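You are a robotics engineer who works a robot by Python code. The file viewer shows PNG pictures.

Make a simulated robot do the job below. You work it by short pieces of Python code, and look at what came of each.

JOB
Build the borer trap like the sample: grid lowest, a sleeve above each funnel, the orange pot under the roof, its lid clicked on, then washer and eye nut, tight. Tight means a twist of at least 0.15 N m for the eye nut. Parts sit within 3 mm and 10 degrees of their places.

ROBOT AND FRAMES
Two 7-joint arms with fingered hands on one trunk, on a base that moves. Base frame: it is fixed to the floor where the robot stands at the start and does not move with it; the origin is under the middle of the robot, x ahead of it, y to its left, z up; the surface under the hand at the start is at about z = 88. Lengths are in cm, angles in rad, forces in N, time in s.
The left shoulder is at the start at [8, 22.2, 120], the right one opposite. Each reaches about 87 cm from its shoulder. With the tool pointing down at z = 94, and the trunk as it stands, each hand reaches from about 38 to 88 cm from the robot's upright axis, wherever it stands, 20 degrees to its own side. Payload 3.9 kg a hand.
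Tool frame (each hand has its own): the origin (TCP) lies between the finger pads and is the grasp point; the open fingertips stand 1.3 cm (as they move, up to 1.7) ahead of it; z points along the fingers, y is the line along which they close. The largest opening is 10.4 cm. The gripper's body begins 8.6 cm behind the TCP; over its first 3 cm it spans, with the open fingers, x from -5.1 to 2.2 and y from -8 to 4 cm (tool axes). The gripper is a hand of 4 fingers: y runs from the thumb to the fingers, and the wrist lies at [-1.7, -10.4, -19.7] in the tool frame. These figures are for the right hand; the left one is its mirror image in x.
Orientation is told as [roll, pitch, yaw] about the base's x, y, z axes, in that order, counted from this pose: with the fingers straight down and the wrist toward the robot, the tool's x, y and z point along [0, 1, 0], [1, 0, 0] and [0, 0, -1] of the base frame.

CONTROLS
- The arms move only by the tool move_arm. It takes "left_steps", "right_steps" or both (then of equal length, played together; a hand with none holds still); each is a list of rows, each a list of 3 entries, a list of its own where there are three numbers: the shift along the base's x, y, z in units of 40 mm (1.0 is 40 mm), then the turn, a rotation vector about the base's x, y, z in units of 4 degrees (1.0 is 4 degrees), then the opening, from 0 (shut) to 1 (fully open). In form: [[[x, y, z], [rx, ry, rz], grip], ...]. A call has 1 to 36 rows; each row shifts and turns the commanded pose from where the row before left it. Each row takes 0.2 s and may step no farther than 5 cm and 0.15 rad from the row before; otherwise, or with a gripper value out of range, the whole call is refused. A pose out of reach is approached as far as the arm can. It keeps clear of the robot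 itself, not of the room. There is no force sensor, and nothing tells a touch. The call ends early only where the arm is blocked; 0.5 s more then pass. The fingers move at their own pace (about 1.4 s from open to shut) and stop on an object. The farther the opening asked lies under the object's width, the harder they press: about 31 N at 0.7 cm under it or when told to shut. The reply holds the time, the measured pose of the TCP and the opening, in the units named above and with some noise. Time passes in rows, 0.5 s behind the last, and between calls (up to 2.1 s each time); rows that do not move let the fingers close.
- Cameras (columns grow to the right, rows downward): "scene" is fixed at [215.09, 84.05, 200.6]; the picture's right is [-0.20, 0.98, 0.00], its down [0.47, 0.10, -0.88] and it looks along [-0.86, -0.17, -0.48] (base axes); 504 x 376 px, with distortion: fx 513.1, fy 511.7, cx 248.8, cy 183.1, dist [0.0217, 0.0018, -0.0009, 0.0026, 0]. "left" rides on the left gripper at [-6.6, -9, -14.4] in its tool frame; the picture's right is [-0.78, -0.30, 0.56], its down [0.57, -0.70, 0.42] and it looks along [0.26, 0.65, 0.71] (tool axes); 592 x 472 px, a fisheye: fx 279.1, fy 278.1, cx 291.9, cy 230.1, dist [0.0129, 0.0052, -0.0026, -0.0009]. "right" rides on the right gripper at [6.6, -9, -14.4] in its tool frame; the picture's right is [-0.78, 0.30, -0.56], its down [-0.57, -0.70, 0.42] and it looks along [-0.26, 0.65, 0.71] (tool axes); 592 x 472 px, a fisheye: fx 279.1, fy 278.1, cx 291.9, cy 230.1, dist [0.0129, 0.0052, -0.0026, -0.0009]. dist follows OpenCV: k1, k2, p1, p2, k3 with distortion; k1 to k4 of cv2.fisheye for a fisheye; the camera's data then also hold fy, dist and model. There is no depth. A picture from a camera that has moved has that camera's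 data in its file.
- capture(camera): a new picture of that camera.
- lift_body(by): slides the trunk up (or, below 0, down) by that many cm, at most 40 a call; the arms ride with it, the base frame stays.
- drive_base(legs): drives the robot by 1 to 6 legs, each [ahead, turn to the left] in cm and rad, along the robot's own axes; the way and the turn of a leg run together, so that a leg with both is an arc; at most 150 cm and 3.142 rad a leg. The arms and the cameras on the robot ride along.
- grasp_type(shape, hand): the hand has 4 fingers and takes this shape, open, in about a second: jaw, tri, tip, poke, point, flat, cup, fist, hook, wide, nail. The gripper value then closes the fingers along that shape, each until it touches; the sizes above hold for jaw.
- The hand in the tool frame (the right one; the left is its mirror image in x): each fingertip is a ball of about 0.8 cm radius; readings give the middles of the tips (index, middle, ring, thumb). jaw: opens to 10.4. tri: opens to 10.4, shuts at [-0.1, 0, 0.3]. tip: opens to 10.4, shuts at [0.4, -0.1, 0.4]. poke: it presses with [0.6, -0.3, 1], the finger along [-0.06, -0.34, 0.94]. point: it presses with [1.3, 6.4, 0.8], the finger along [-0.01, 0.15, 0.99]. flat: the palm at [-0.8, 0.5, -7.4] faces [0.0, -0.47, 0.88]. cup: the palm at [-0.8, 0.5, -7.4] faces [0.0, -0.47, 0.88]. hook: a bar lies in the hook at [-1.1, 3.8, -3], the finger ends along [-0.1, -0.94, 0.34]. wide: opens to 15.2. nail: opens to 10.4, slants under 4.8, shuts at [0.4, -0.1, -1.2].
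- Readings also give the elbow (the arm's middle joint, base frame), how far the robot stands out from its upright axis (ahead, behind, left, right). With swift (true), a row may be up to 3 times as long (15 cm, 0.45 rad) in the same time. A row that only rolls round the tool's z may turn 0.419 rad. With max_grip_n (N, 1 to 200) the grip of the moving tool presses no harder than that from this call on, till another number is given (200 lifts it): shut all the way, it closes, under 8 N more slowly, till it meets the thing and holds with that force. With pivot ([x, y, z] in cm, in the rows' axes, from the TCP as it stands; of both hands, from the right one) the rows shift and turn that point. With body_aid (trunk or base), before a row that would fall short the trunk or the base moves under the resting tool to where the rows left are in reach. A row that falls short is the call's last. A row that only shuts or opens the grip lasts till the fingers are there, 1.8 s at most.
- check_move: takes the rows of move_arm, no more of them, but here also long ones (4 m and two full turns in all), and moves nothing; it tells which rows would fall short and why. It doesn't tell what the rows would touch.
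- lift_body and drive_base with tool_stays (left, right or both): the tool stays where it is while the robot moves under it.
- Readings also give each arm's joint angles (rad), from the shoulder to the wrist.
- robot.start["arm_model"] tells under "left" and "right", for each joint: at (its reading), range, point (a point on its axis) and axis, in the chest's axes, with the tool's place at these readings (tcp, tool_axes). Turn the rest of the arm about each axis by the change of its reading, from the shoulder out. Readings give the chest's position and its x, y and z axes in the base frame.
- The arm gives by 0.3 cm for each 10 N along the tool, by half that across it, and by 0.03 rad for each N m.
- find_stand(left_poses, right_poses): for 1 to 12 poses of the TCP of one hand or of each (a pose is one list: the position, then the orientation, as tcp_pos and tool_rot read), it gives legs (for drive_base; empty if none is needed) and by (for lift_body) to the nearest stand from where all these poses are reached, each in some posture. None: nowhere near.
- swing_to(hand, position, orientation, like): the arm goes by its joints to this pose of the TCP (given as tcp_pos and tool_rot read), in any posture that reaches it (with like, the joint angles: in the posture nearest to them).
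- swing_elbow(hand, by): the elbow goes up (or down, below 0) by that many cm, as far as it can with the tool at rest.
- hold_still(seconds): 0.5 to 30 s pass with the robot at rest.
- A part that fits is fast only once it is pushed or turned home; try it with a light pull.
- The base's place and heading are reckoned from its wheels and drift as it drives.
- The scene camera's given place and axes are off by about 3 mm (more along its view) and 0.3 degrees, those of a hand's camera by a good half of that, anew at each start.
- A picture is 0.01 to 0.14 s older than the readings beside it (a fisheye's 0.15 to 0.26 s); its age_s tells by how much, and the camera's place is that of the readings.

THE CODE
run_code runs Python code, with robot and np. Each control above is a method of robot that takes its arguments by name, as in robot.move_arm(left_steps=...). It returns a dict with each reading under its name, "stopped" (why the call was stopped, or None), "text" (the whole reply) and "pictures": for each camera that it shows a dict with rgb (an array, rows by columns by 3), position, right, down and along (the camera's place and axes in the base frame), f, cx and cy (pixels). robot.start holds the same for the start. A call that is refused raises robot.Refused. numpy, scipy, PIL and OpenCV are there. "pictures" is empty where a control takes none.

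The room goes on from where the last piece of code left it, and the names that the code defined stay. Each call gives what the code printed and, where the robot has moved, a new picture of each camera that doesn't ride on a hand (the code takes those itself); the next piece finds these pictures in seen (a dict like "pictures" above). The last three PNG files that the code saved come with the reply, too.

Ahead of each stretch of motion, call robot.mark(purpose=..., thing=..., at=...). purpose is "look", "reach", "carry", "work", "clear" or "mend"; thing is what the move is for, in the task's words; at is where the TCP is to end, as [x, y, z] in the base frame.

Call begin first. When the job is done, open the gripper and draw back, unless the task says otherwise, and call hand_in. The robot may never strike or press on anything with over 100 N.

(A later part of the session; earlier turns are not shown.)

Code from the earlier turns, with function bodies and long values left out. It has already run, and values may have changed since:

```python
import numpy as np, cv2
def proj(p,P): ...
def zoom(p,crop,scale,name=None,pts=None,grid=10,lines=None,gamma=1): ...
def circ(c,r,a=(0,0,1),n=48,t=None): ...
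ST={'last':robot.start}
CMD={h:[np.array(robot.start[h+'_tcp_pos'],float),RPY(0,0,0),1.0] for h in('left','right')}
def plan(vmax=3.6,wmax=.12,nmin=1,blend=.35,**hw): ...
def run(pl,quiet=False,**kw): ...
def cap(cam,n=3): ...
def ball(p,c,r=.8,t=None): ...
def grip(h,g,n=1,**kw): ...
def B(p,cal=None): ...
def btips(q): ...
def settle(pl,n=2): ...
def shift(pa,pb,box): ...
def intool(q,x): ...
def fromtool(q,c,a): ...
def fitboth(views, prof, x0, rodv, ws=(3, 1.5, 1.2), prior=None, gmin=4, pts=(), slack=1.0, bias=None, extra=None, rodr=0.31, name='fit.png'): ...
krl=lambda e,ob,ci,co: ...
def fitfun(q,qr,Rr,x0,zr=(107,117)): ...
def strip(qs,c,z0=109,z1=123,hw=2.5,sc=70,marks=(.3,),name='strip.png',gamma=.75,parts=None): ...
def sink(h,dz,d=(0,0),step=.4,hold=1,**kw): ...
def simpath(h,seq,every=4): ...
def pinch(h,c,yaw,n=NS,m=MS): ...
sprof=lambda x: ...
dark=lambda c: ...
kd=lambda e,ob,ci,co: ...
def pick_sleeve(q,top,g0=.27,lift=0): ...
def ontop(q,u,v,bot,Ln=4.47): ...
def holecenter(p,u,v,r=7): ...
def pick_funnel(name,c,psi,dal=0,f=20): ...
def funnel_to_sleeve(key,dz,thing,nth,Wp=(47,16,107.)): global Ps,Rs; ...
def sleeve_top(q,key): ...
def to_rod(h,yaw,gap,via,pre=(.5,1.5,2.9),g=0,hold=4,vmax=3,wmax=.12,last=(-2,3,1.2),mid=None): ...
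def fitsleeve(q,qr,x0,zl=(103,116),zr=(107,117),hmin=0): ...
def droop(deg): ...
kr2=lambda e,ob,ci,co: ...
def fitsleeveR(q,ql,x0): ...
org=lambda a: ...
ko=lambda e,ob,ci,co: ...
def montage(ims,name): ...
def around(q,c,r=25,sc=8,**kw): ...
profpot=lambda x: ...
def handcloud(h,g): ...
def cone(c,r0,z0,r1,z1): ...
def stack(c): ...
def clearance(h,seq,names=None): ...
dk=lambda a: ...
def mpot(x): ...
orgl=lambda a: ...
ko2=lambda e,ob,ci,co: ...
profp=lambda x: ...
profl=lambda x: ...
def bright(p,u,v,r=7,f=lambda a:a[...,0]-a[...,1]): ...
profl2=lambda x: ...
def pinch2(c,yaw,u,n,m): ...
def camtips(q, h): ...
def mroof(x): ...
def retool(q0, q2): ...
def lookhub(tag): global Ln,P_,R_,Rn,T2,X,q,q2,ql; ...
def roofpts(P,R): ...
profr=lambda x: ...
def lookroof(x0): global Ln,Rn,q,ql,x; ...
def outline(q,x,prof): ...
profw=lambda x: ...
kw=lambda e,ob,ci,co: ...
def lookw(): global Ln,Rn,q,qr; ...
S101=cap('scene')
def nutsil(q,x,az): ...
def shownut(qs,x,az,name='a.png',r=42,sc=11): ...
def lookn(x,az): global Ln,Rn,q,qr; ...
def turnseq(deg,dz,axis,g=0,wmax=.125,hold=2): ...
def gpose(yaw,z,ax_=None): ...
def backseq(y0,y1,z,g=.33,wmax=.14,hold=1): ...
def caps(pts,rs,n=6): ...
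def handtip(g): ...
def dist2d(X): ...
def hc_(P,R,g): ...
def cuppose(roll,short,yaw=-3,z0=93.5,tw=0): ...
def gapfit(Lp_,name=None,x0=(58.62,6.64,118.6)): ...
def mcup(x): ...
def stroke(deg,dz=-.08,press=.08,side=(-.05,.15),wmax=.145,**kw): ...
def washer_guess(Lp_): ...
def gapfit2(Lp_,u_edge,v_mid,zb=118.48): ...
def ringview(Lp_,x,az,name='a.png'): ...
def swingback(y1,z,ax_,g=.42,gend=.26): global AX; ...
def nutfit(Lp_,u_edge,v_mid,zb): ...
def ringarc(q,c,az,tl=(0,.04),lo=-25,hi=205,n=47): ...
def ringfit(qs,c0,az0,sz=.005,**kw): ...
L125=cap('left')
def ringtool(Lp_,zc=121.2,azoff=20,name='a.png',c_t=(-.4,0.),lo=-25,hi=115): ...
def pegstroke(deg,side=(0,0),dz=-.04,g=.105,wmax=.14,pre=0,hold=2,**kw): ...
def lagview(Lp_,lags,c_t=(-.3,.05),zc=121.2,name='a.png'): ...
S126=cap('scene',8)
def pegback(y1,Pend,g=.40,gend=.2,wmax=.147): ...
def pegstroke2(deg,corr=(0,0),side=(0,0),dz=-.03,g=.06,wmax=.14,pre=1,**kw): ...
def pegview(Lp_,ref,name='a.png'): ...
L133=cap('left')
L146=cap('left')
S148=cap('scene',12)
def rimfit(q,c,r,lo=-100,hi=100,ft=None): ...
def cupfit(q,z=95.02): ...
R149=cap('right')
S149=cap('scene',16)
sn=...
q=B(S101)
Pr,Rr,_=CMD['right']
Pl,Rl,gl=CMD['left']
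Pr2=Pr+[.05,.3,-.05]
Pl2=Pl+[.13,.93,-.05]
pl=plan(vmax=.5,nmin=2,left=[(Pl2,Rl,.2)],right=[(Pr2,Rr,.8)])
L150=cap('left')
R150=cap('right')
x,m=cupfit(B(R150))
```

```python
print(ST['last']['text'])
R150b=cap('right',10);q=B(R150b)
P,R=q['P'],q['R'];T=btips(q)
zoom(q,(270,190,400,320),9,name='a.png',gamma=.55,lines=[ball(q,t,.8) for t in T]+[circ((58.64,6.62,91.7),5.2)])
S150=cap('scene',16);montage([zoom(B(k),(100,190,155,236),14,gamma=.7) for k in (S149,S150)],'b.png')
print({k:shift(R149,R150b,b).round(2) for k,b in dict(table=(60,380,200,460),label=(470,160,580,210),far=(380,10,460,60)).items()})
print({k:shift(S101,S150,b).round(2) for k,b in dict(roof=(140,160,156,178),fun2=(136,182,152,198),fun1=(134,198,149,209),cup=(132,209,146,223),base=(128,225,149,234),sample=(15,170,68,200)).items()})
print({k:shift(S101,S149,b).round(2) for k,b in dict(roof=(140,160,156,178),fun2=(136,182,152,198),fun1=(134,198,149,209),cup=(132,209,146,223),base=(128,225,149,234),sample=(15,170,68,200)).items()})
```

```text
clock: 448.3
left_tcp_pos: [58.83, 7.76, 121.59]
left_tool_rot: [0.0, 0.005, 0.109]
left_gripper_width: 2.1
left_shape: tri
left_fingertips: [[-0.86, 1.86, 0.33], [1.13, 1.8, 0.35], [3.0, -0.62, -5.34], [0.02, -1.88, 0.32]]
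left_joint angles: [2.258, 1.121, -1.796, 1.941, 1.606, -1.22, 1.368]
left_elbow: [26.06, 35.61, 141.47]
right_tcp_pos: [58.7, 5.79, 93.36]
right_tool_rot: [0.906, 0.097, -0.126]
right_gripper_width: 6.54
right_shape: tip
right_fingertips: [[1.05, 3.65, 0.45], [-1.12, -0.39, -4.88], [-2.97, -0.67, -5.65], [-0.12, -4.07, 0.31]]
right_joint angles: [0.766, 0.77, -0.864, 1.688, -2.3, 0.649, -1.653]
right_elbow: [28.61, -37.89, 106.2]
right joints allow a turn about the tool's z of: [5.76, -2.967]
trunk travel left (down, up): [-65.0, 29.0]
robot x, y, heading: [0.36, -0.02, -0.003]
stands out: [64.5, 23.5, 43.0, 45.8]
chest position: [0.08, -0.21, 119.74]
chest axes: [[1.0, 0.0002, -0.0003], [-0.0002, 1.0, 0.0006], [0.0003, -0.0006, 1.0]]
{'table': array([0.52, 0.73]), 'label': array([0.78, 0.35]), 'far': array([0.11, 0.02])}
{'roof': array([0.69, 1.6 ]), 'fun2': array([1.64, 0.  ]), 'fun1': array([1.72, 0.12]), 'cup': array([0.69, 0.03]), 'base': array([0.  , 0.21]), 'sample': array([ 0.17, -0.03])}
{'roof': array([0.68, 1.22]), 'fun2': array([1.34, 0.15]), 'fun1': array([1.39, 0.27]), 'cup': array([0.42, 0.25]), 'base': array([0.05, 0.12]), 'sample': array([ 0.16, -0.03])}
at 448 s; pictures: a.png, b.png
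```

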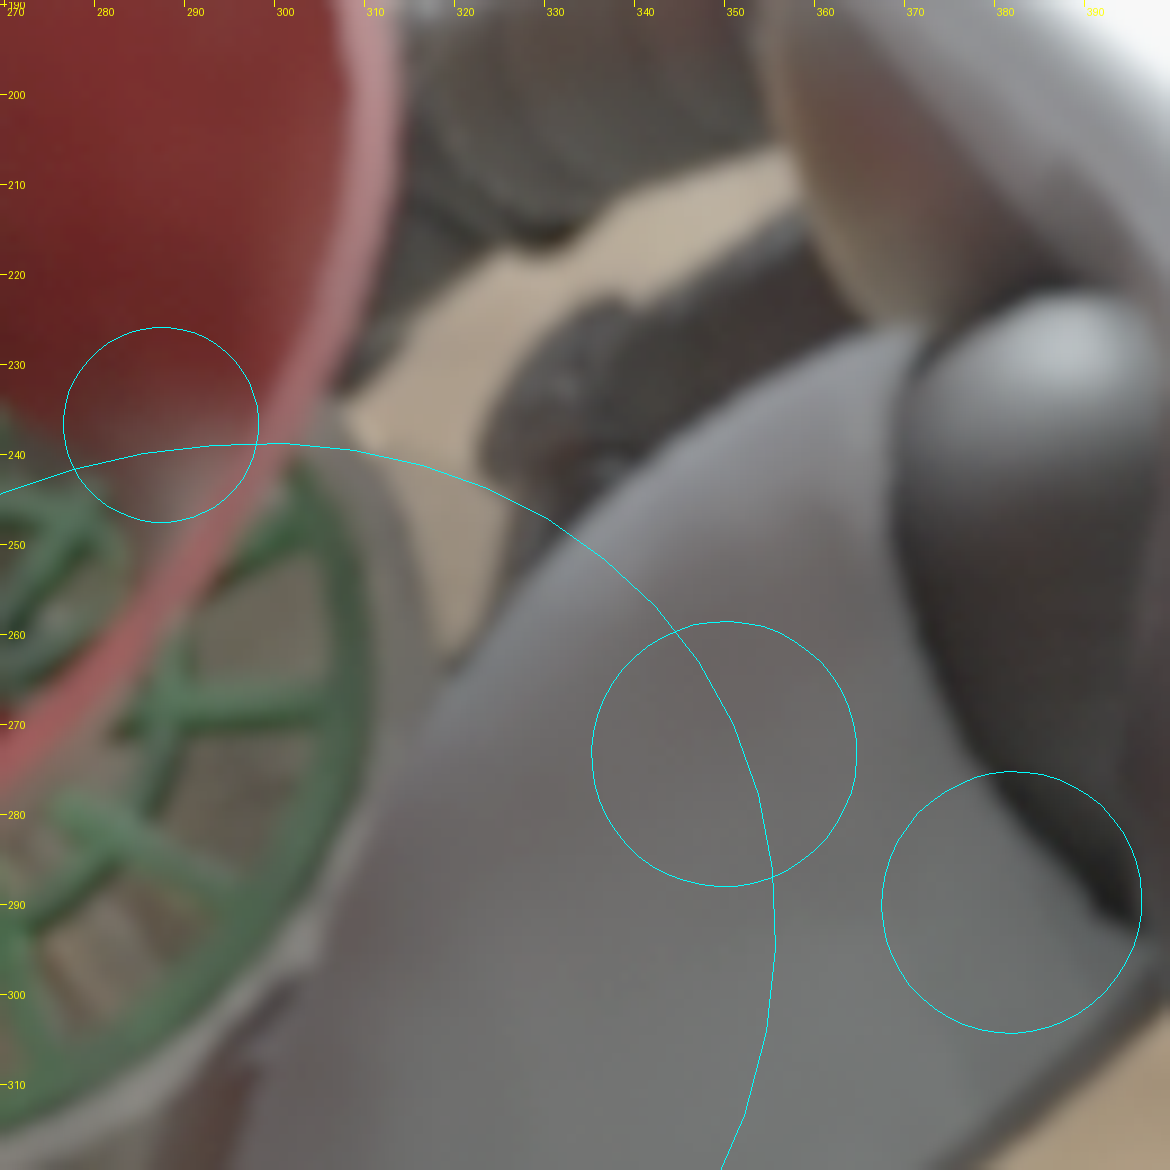

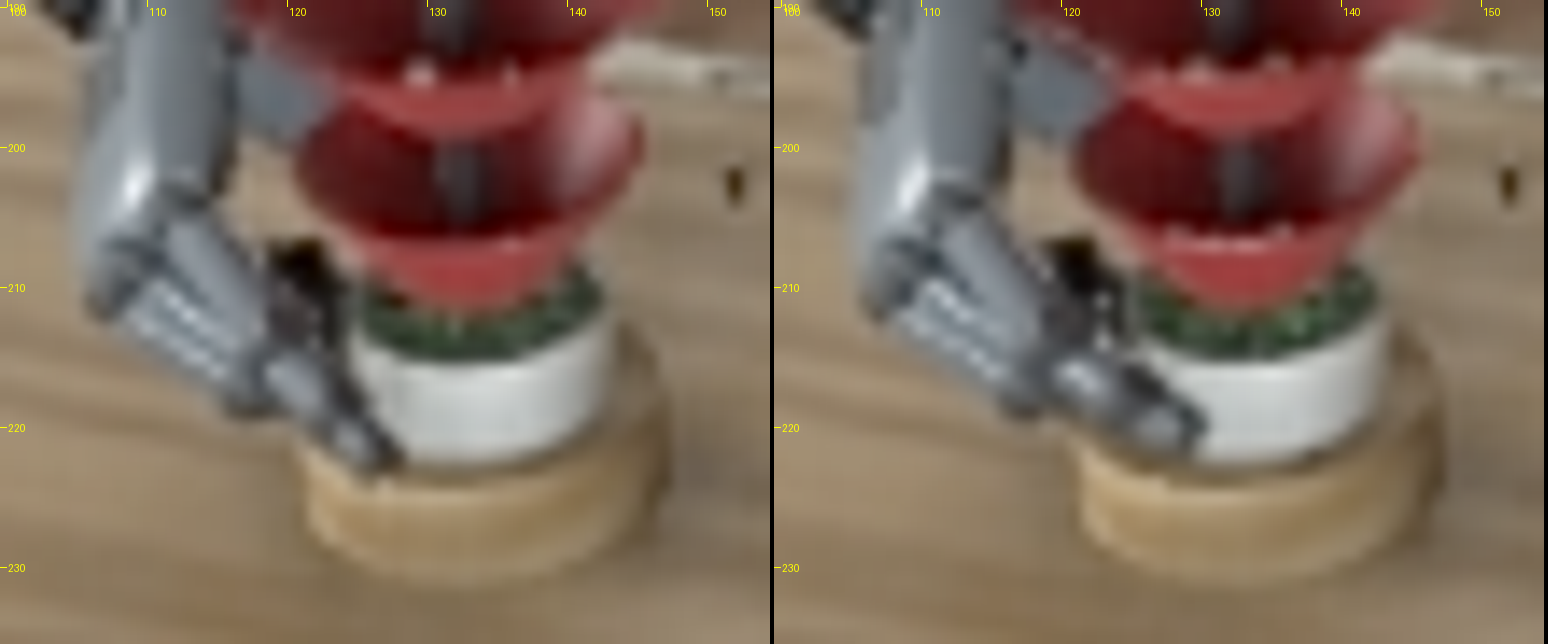

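```python
Pr,Rr,_=CMD['right'];Pl,Rl,gl=CMD['left']
Pr2=Pr+[-.05,-.62,0];Pl2=Pl+[-.12,-.7,0]
robot.mark(purpose='mend',thing='cup of the borer trap',at=[float(v) for v in Pr2])
run(settle(plan(vmax=.25,nmin=4,left=[(Pl2,Rl,.2)],right=[(Pr2,Rr,0)]),1))
L151=cap('left');R151=cap('right');S151=cap('scene',12);print(ST['last']['right_fingertips']);pegview(L151,L125)
x,m=cupfit(B(R151));print('cup',x)
BOX=dict(fun2=(136,182,152,198),fun1=(134,198,149,209),cup=(132,209,146,223),base=(128,225,149,234),sample=(15,170,68,200))
print({k:shift(S101,S151,b).round(2) for k,b in BOX.items()})
montage([zoom(B(k),(95,135,165,240),7,gamma=.8) for k in (S101,S151)],'b.png')
```

```text
left t 449.9 pos [ 58.7    7.22 121.48] rpy [-0.11  0.29  6.25] w 2.1 err [0.08 0.09 0.18] [-0.15  0.27 -0.75] q [ 2.26  1.1  -1.79  1.94  1.61 -1.22  1.38]
right t 449.9 pos [58.43  5.5  93.22] rpy [51.8   5.73 -7.16] w 6.32 err [-0.15 -0.13 -0.03] [0.03 0.22 0.16] q [ 0.76  0.78 -0.87  1.69 -2.29  0.64 -1.66]
[[0.96, 3.62, 0.42], [-1.15, -0.21, -5.73], [-3.0, -0.51, -6.39], [-0.08, -4.1, 0.26]]
   n 38 med res 0.38
cup [58.5   6.71]
{'fun2': array([0.14, 0.02]), 'fun1': array([ 0.23, -0.  ]), 'cup': array([ 0.17, -0.08]), 'base': array([0.01, 0.21]), 'sample': array([ 0.16, -0.03])}
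at 450 s; pictures: scene, a.png, b.png
```

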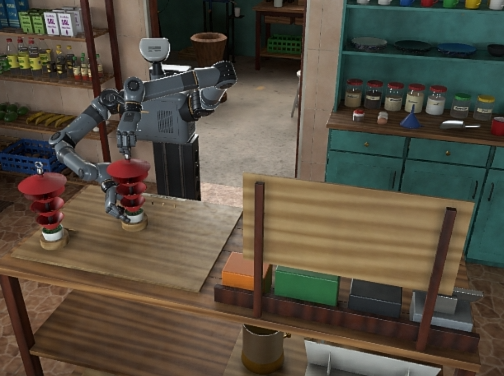

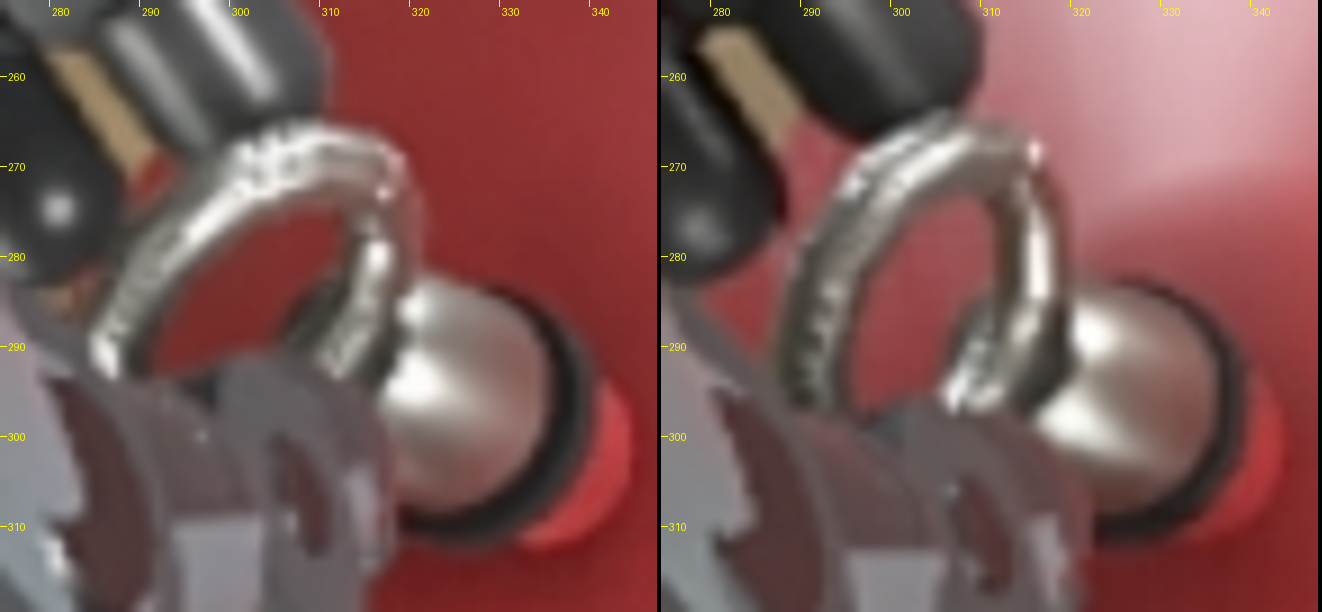

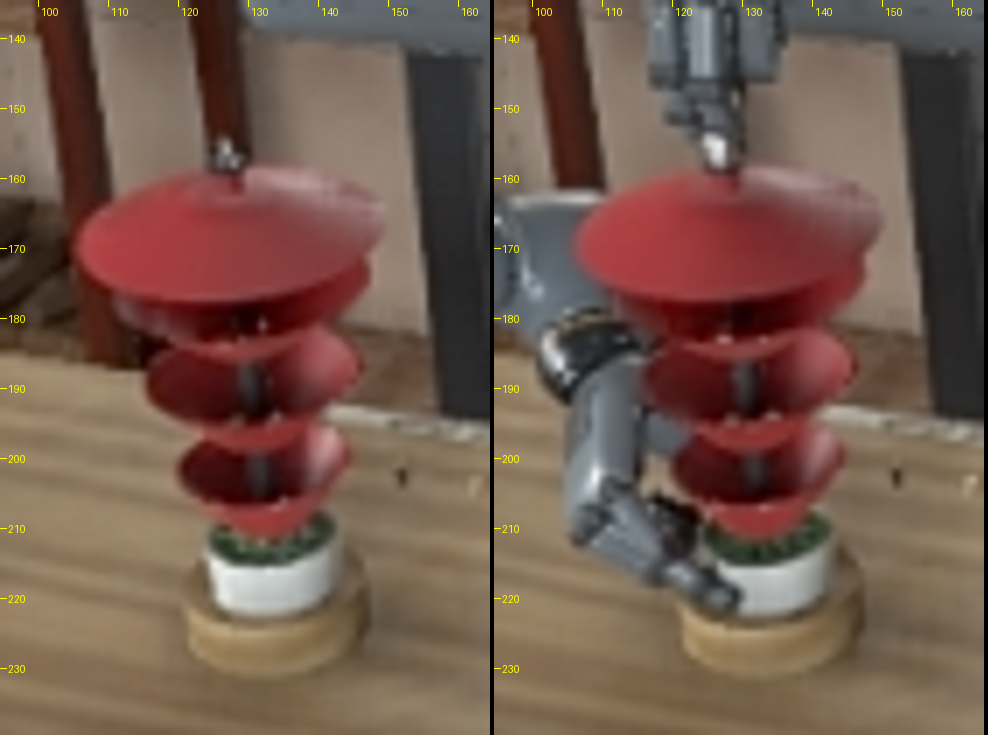

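```python
pegstroke2(-45,corr=(0,-.06),side=(-.04,-.06),dz=-.02,max_grip_n=20)
L152=cap('left');print(ST['last']['left_fingertips']);pegview(L152,L133)
R152=cap('right');montage([zoom(B(k),(190,190,350,370),4,gamma=.7) for k in (R151,R152)],'b.png')
```

```text
left t 453.0 pos [ 58.83   7.05 121.54] rpy [ -0.11   0.11 -38.67] w 0.37 err [0.03 0.1  0.26] [-0.02  0.16 -0.67] q [ 2.09  1.23 -1.63  1.86  1.91 -0.96  0.39]
[[-0.65, 0.88, 0.44], [1.08, 0.98, 0.26], [2.96, -0.74, -5.59], [-0.1, -1.09, 0.3]]
at 453 s; pictures: scene, a.png, b.png
```

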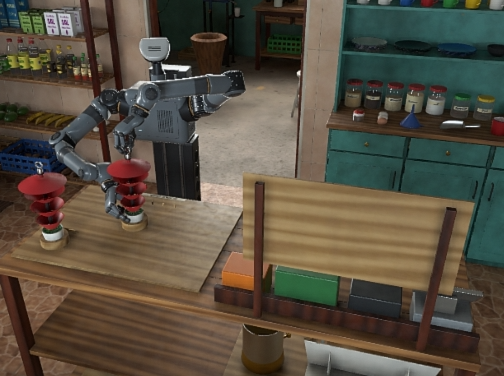

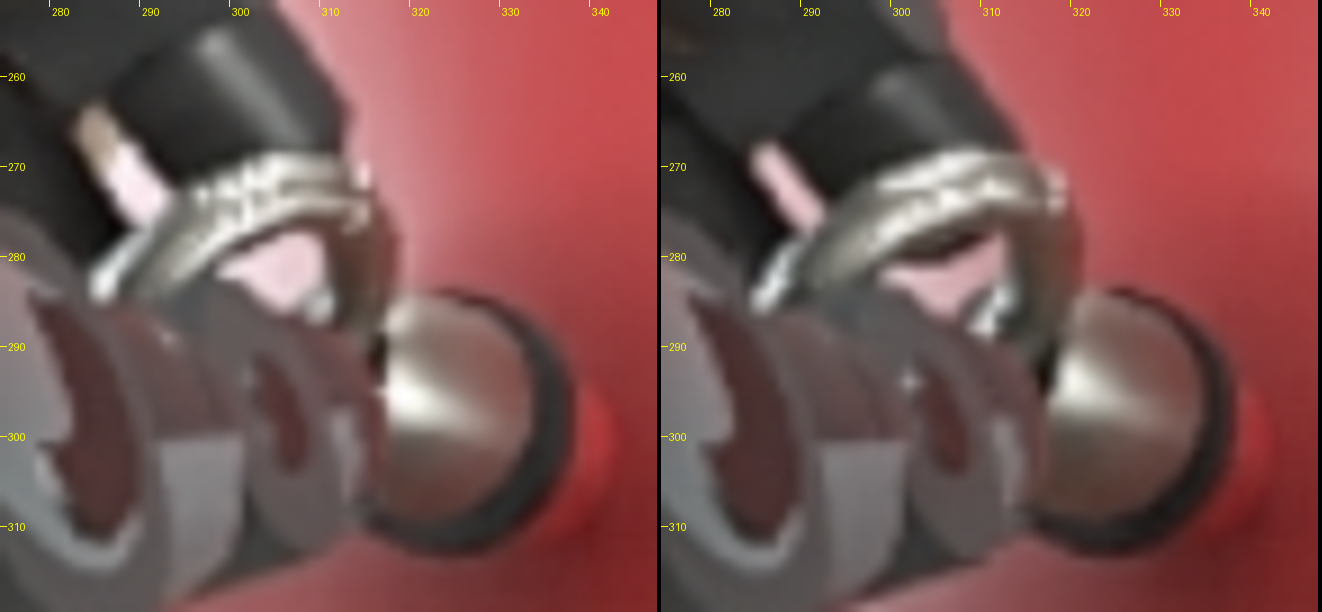

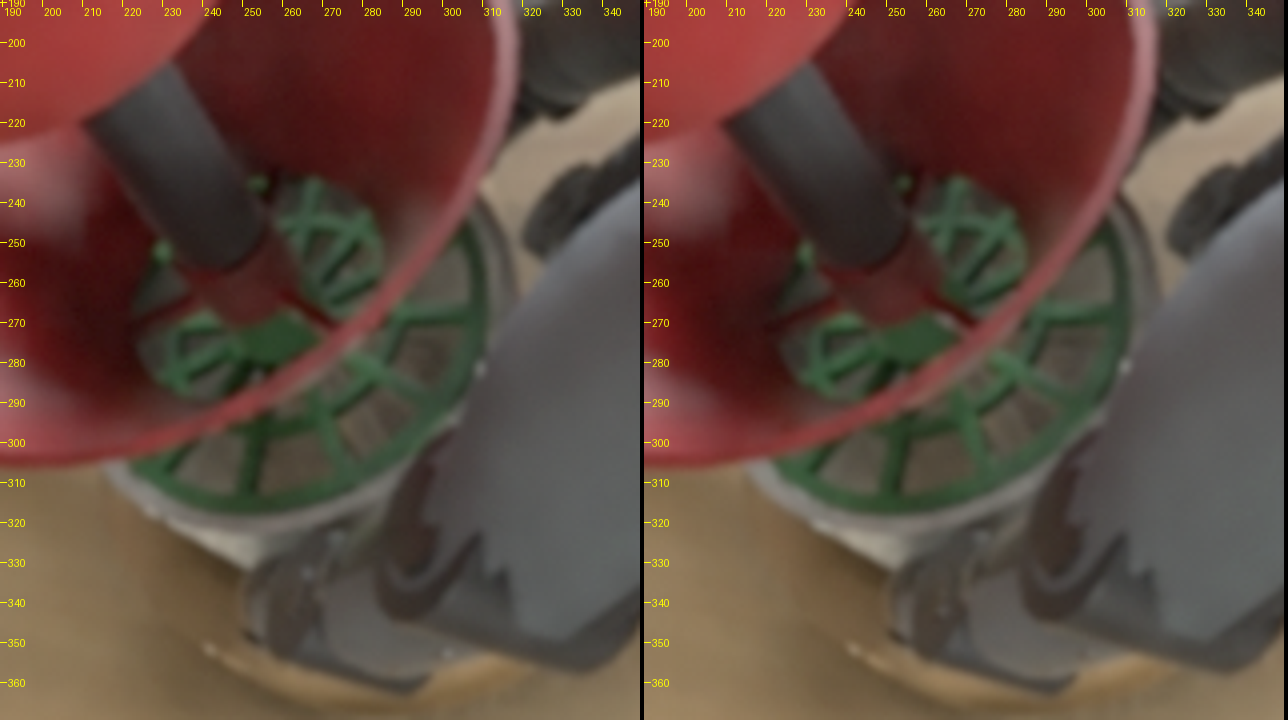

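```python
pegstroke2(-42,side=(-.06,0),dz=-.01,pre=0)
L153=cap('left');print(ST['last']['left_fingertips']);pegview(L153,L152)
R153=cap('right');montage([zoom(B(k),(190,190,350,370),4,gamma=.7) for k in (R152,R153)],'b.png')
```

```text
left t 455.2 pos [ 58.89   6.75 121.5 ] rpy [  0.     0.11 -80.62] w 0.37 err [ 0.04 -0.01  0.23] [ 0.11  0.02 -0.62] q [ 1.87  1.08 -1.35  1.49  2.32 -1.24 -0.58]
[[-0.63, 0.81, 0.51], [1.08, 0.98, 0.26], [3.01, -0.68, -5.54], [0.06, -1.16, 0.32]]
at 455 s; pictures: scene, a.png, b.png
```

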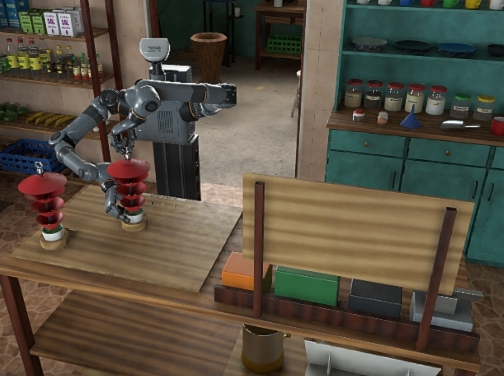

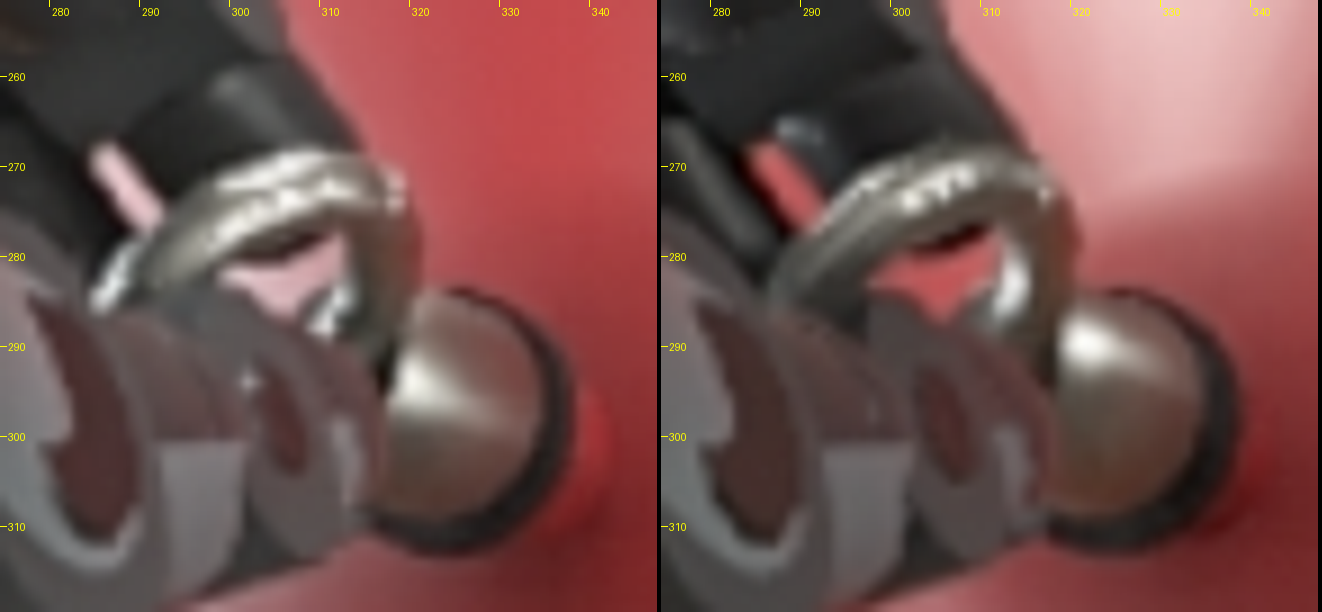

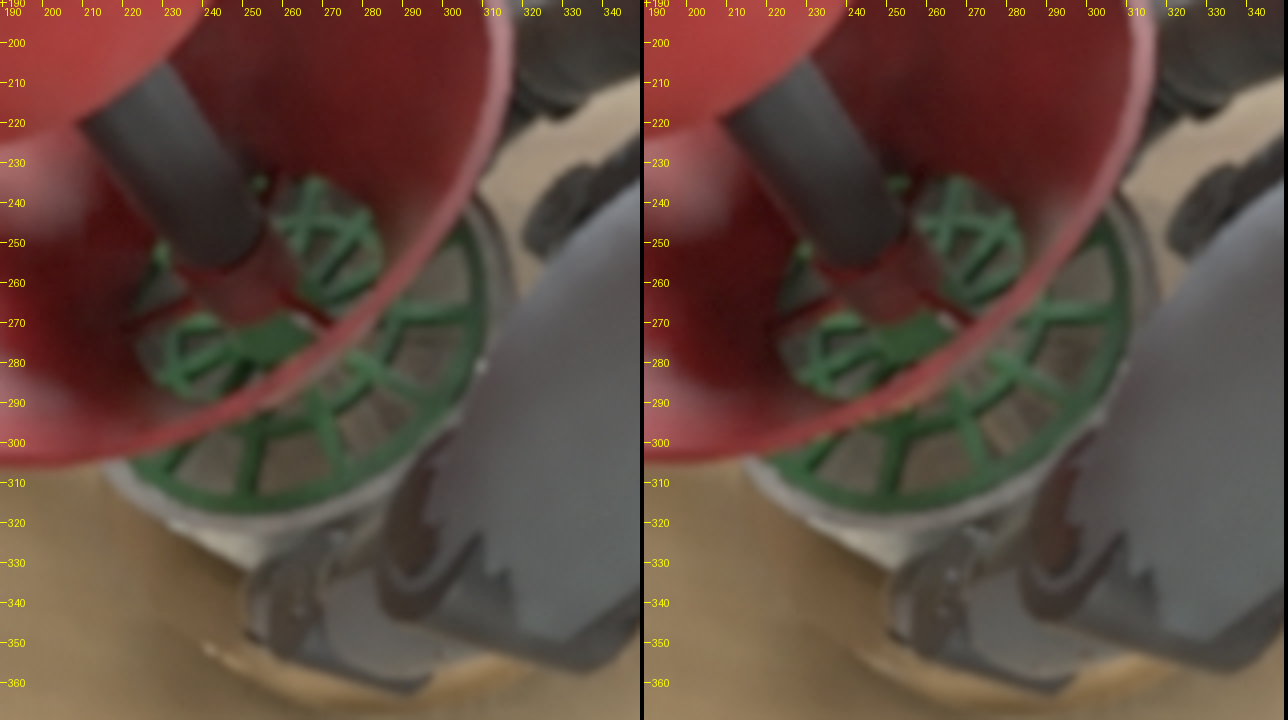

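```python
pegstroke2(-42,side=(-.06,.03),dz=-.01,pre=0)
L154=cap('left');print(ST['last']['left_fingertips']);pegview(L154,L146)
R154=cap('right');montage([zoom(B(k),(190,190,350,370),4,gamma=.7) for k in (R153,R154)],'b.png')
```

```text
left t 457.2 pos [ 58.82   6.63 121.31] rpy [  -0.06    0.23 -122.78] w 0.3 err [0.07 0.05 0.05] [ 0.22 -0.07 -0.78] q [ 1.8   0.75 -1.17  0.99  2.4  -1.8  -1.27]
[[-0.63, 0.81, 0.51], [1.08, 0.98, 0.26], [3.01, -0.68, -5.54], [0.06, -1.16, 0.32]]
at 457 s; pictures: scene, a.png, b.png
```

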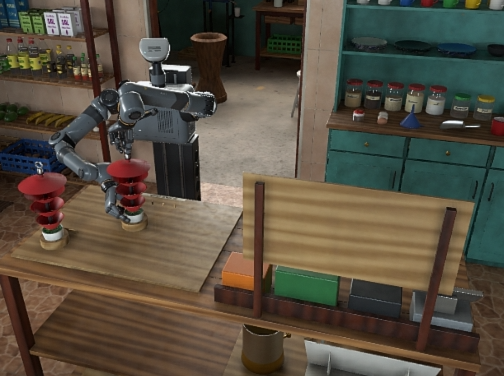

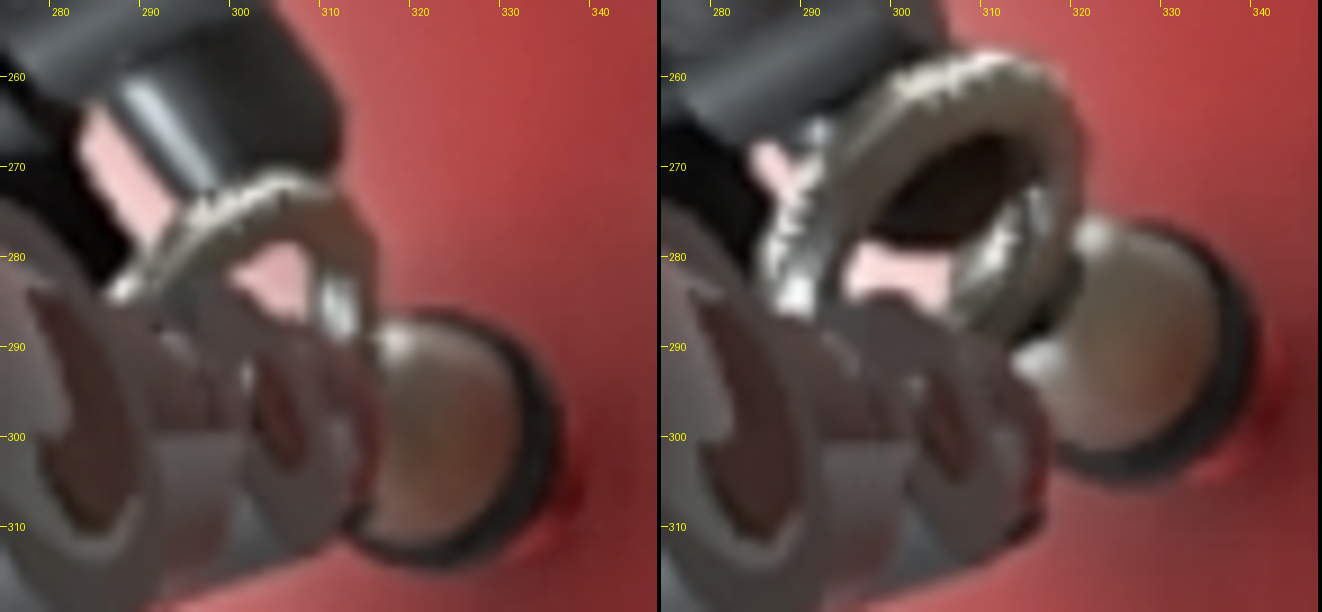

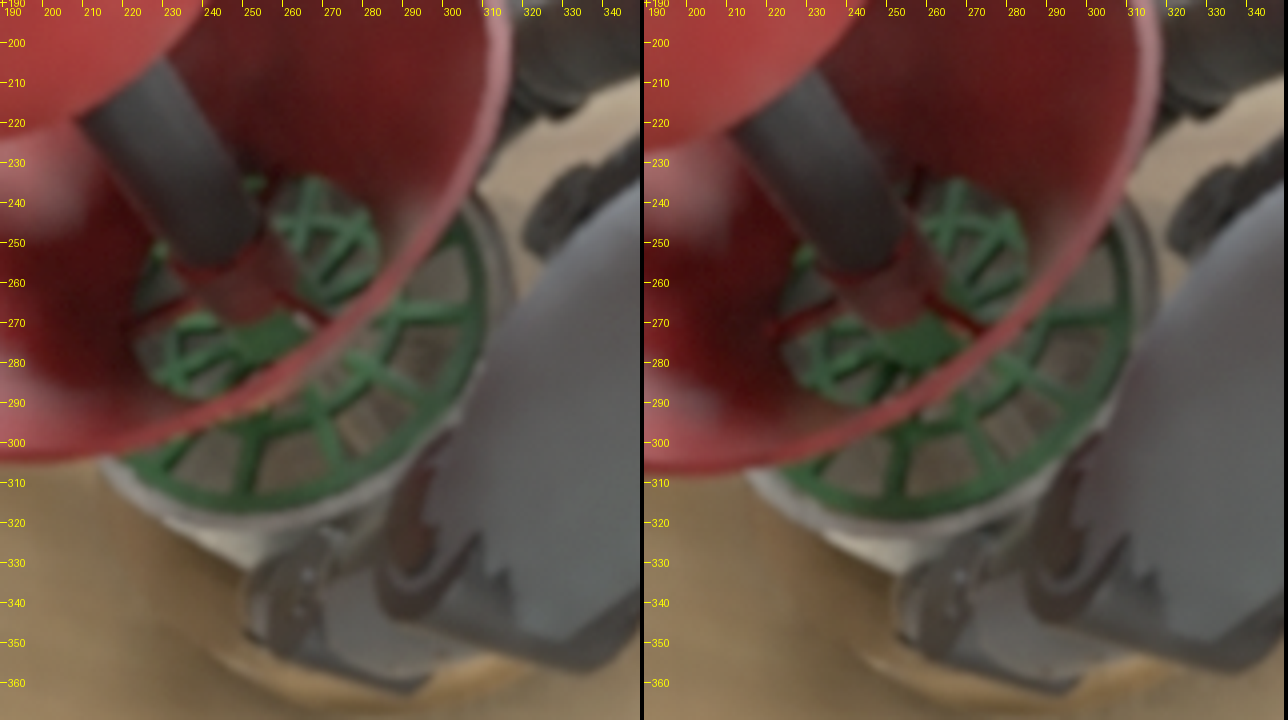

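```python
lagview(L154,(20,28,36),c_t=(-.55,.5),zc=120.95)
xg,ig=gapfit2(L154,341,291,zb=118.1)
print({k:shift(R153,R154,b).round(2) for k,b in dict(table=(60,380,200,460),label=(470,160,580,210),grid=(235,298,290,318),fun=(285,160,320,230)).items()})
print(ST['last']['right_tcp_pos'],ST['last']['right_fingertips'])
```

```text
axis [58.12  6.83] nut bottom 118.156 gap 0.026
{'table': array([ 0.15, -0.02]), 'label': array([0.47, 0.45]), 'grid': array([1.41, 1.43]), 'fun': array([1.32, 0.94])}
[58.46, 5.48, 93.25] [[0.96, 3.62, 0.42], [-1.15, -0.21, -5.73], [-2.92, -0.43, -6.42], [-0.12, -4.0, 0.39]]
at 457 s; pictures: a.png
```

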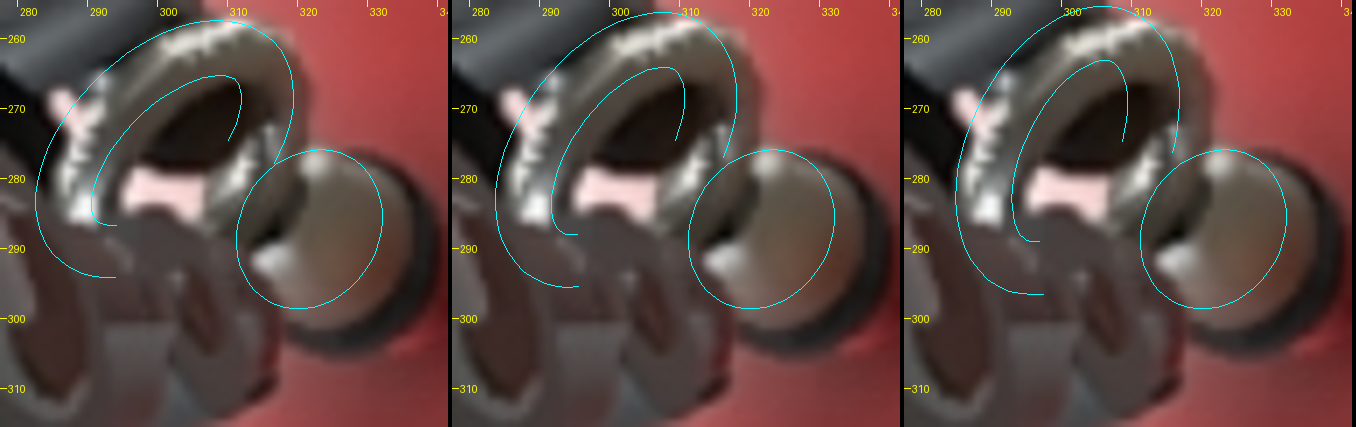

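```python
pegback(60,[58.3,6.75,121.3],gend=.22)
L155=cap('left');print(ST['last']['left_fingertips']);pegview(L155,L125)
R155=cap('right');print({k:shift(R153,R155,b).round(2) for k,b in dict(table=(60,380,200,460),grid=(235,298,290,318),fun=(285,160,320,230)).items()})
```

```text
rows 25 every row is in reach
left fingertips at the last pose, as now bent (base frame): [[59.4, 7.3, 121.0], [57.9, 8.3, 121.2], [55.4, 7.8, 127.0], [57.7, 5.8, 121.2]]
left t 462.6 pos [ 58.36   6.89 121.42] rpy [-0.    0.23 59.3 ] w 1.94 err [0.06 0.14 0.12] [-0.2   0.12 -0.7 ] q [ 2.35  0.75 -1.89  1.63  1.86 -1.68  2.13]
[[-0.86, 1.83, 0.39], [1.08, 1.95, 0.5], [2.95, -0.67, -5.33], [-0.03, -1.97, 0.27]]
{'table': array([-0.19, -0.09]), 'grid': array([0.7 , 0.82]), 'fun': array([1.76, 0.45])}
at 463 s; pictures: scene, a.png
```

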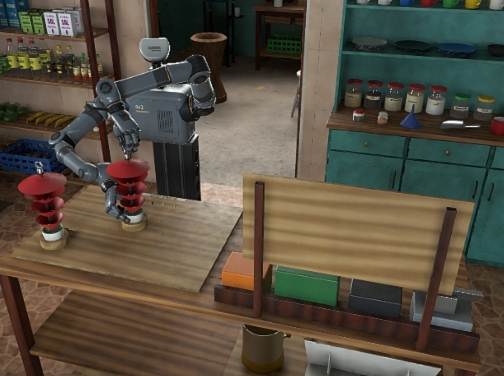

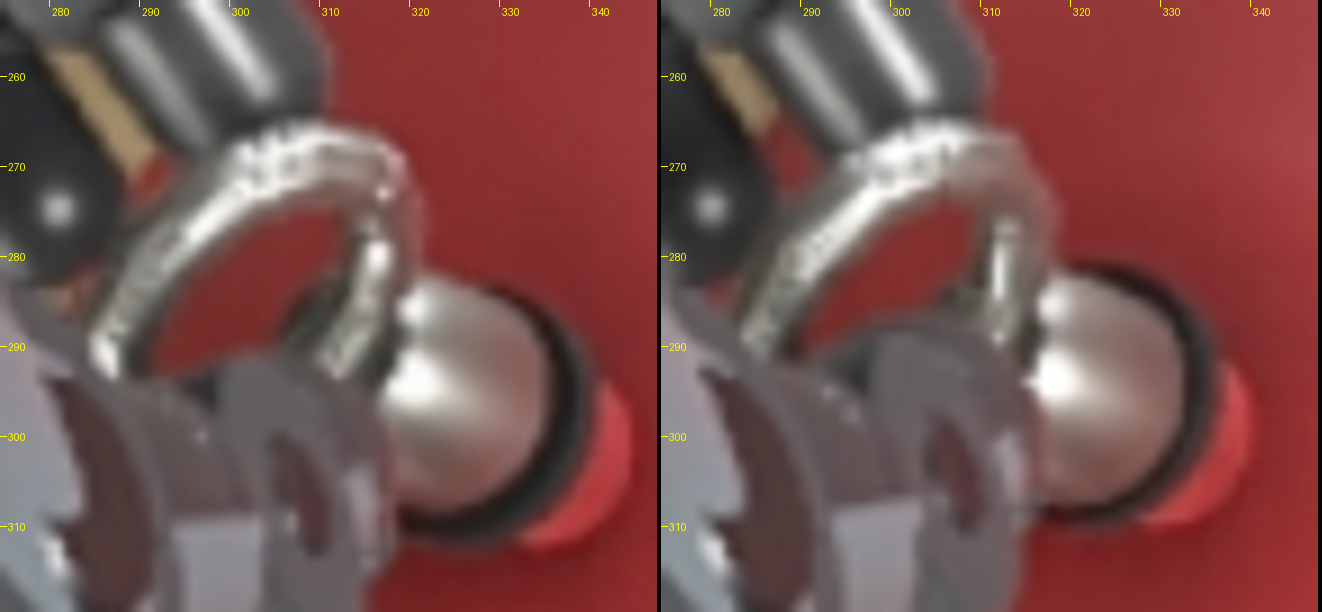

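```python
xg,_=gapfit2(L155,336.3,294,zb=118.0)
pegstroke2(-45,corr=(0,.1),side=(0,-.04),dz=-.01)
L156=cap('left');print(ST['last']['left_fingertips']);pegview(L156,L152)
R156=cap('right');montage([zoom(B(k),(190,190,350,370),4,gamma=.7) for k in (R155,R156)],'b.png')
```

```text
axis [58.46  6.85] nut bottom 117.945 gap -0.185
left t 464.9 pos [ 58.66   6.98 121.55] rpy [ 0.11  0.29 14.15] w 0.68 err [0.18 0.03 0.26] [ 0.04  0.31 -0.85] q [ 2.31  1.05 -1.84  1.92  1.63 -1.28  1.51]
[[-0.75, 1.15, 0.43], [1.12, 0.96, 0.39], [3.02, -0.61, -5.82], [-0.04, -1.25, 0.38]]
at 465 s; pictures: scene, a.png, b.png
```

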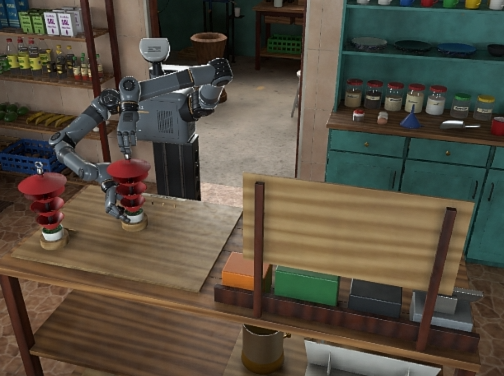

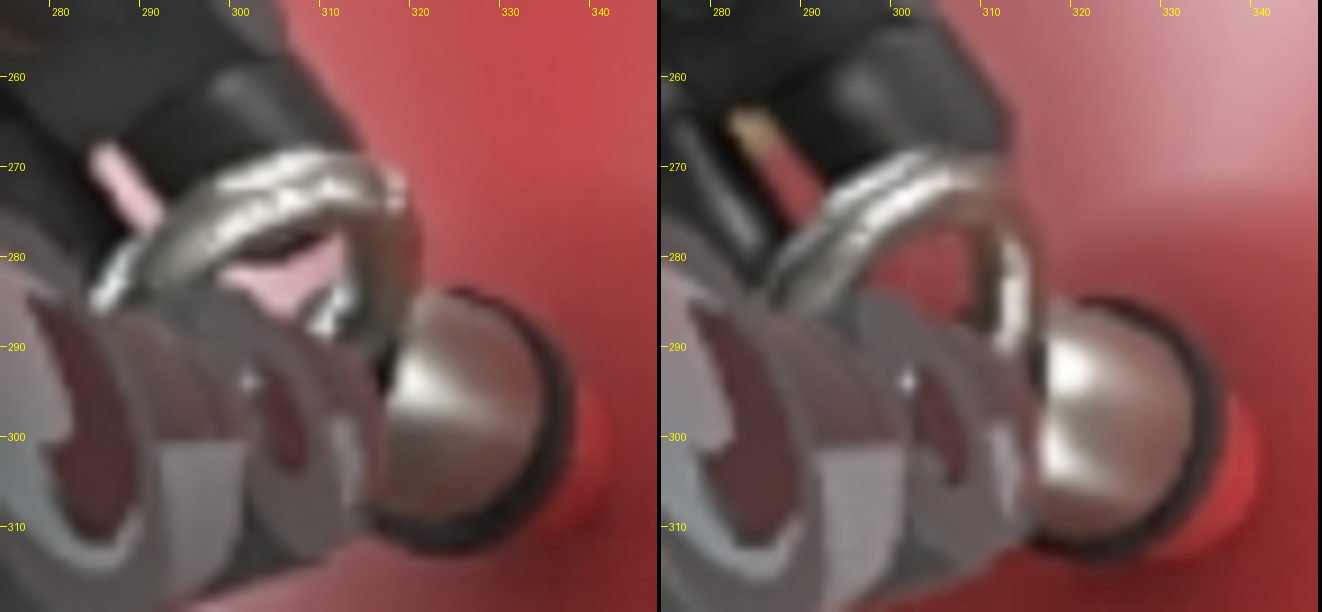

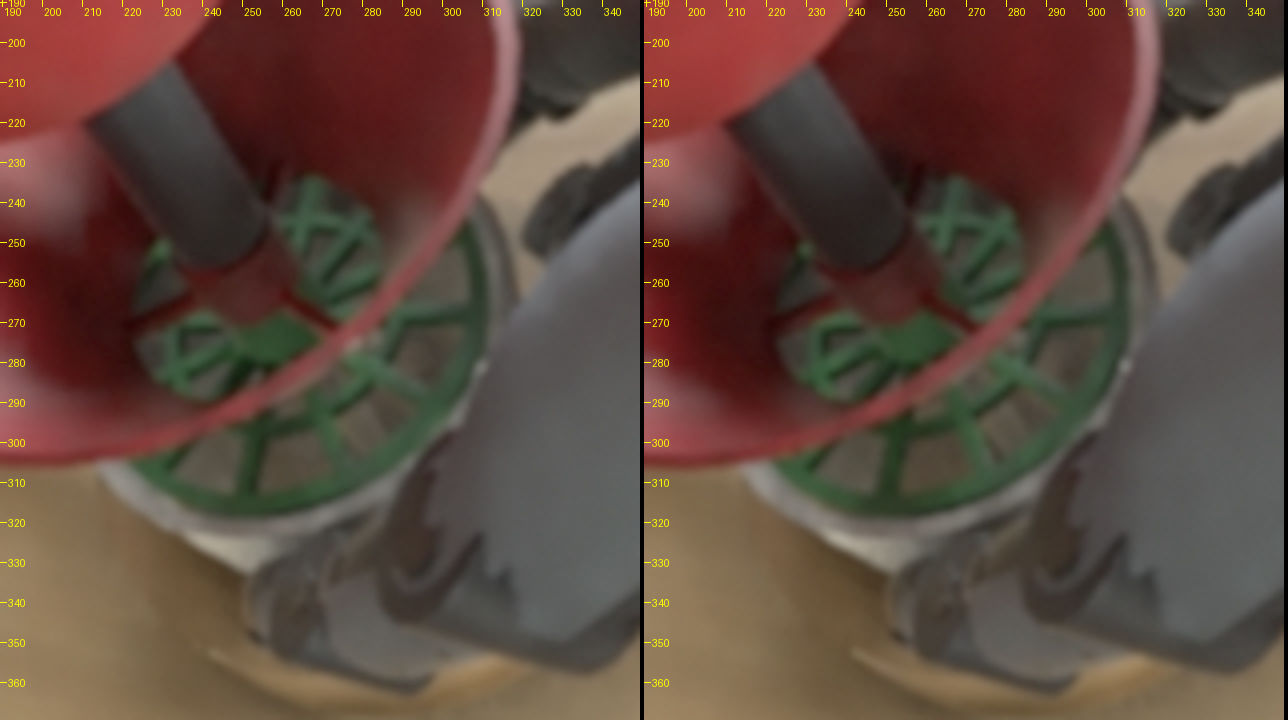

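```python
pegstroke2(-30,side=(-.03,0),dz=0,pre=0)
L157=cap('left');print(ST['last']['left_fingertips']);pegview(L157,L156)
R157=cap('right');montage([zoom(B(k),(190,190,350,370),4,gamma=.7) for k in (R156,R157)],'b.png')
```

```text
left t 466.6 pos [ 58.64   7.   121.43] rpy [  0.17   0.11 -15.87] w 0.53 err [0.03 0.05 0.14] [ 0.2   0.06 -0.87] q [ 2.2   1.19 -1.75  1.94  1.68 -1.03  0.95]
[[-0.8, 1.05, 0.4], [1.12, 0.96, 0.39], [2.97, -0.71, -5.56], [-0.03, -1.04, 0.15]]
at 467 s; pictures: scene, a.png, b.png
```

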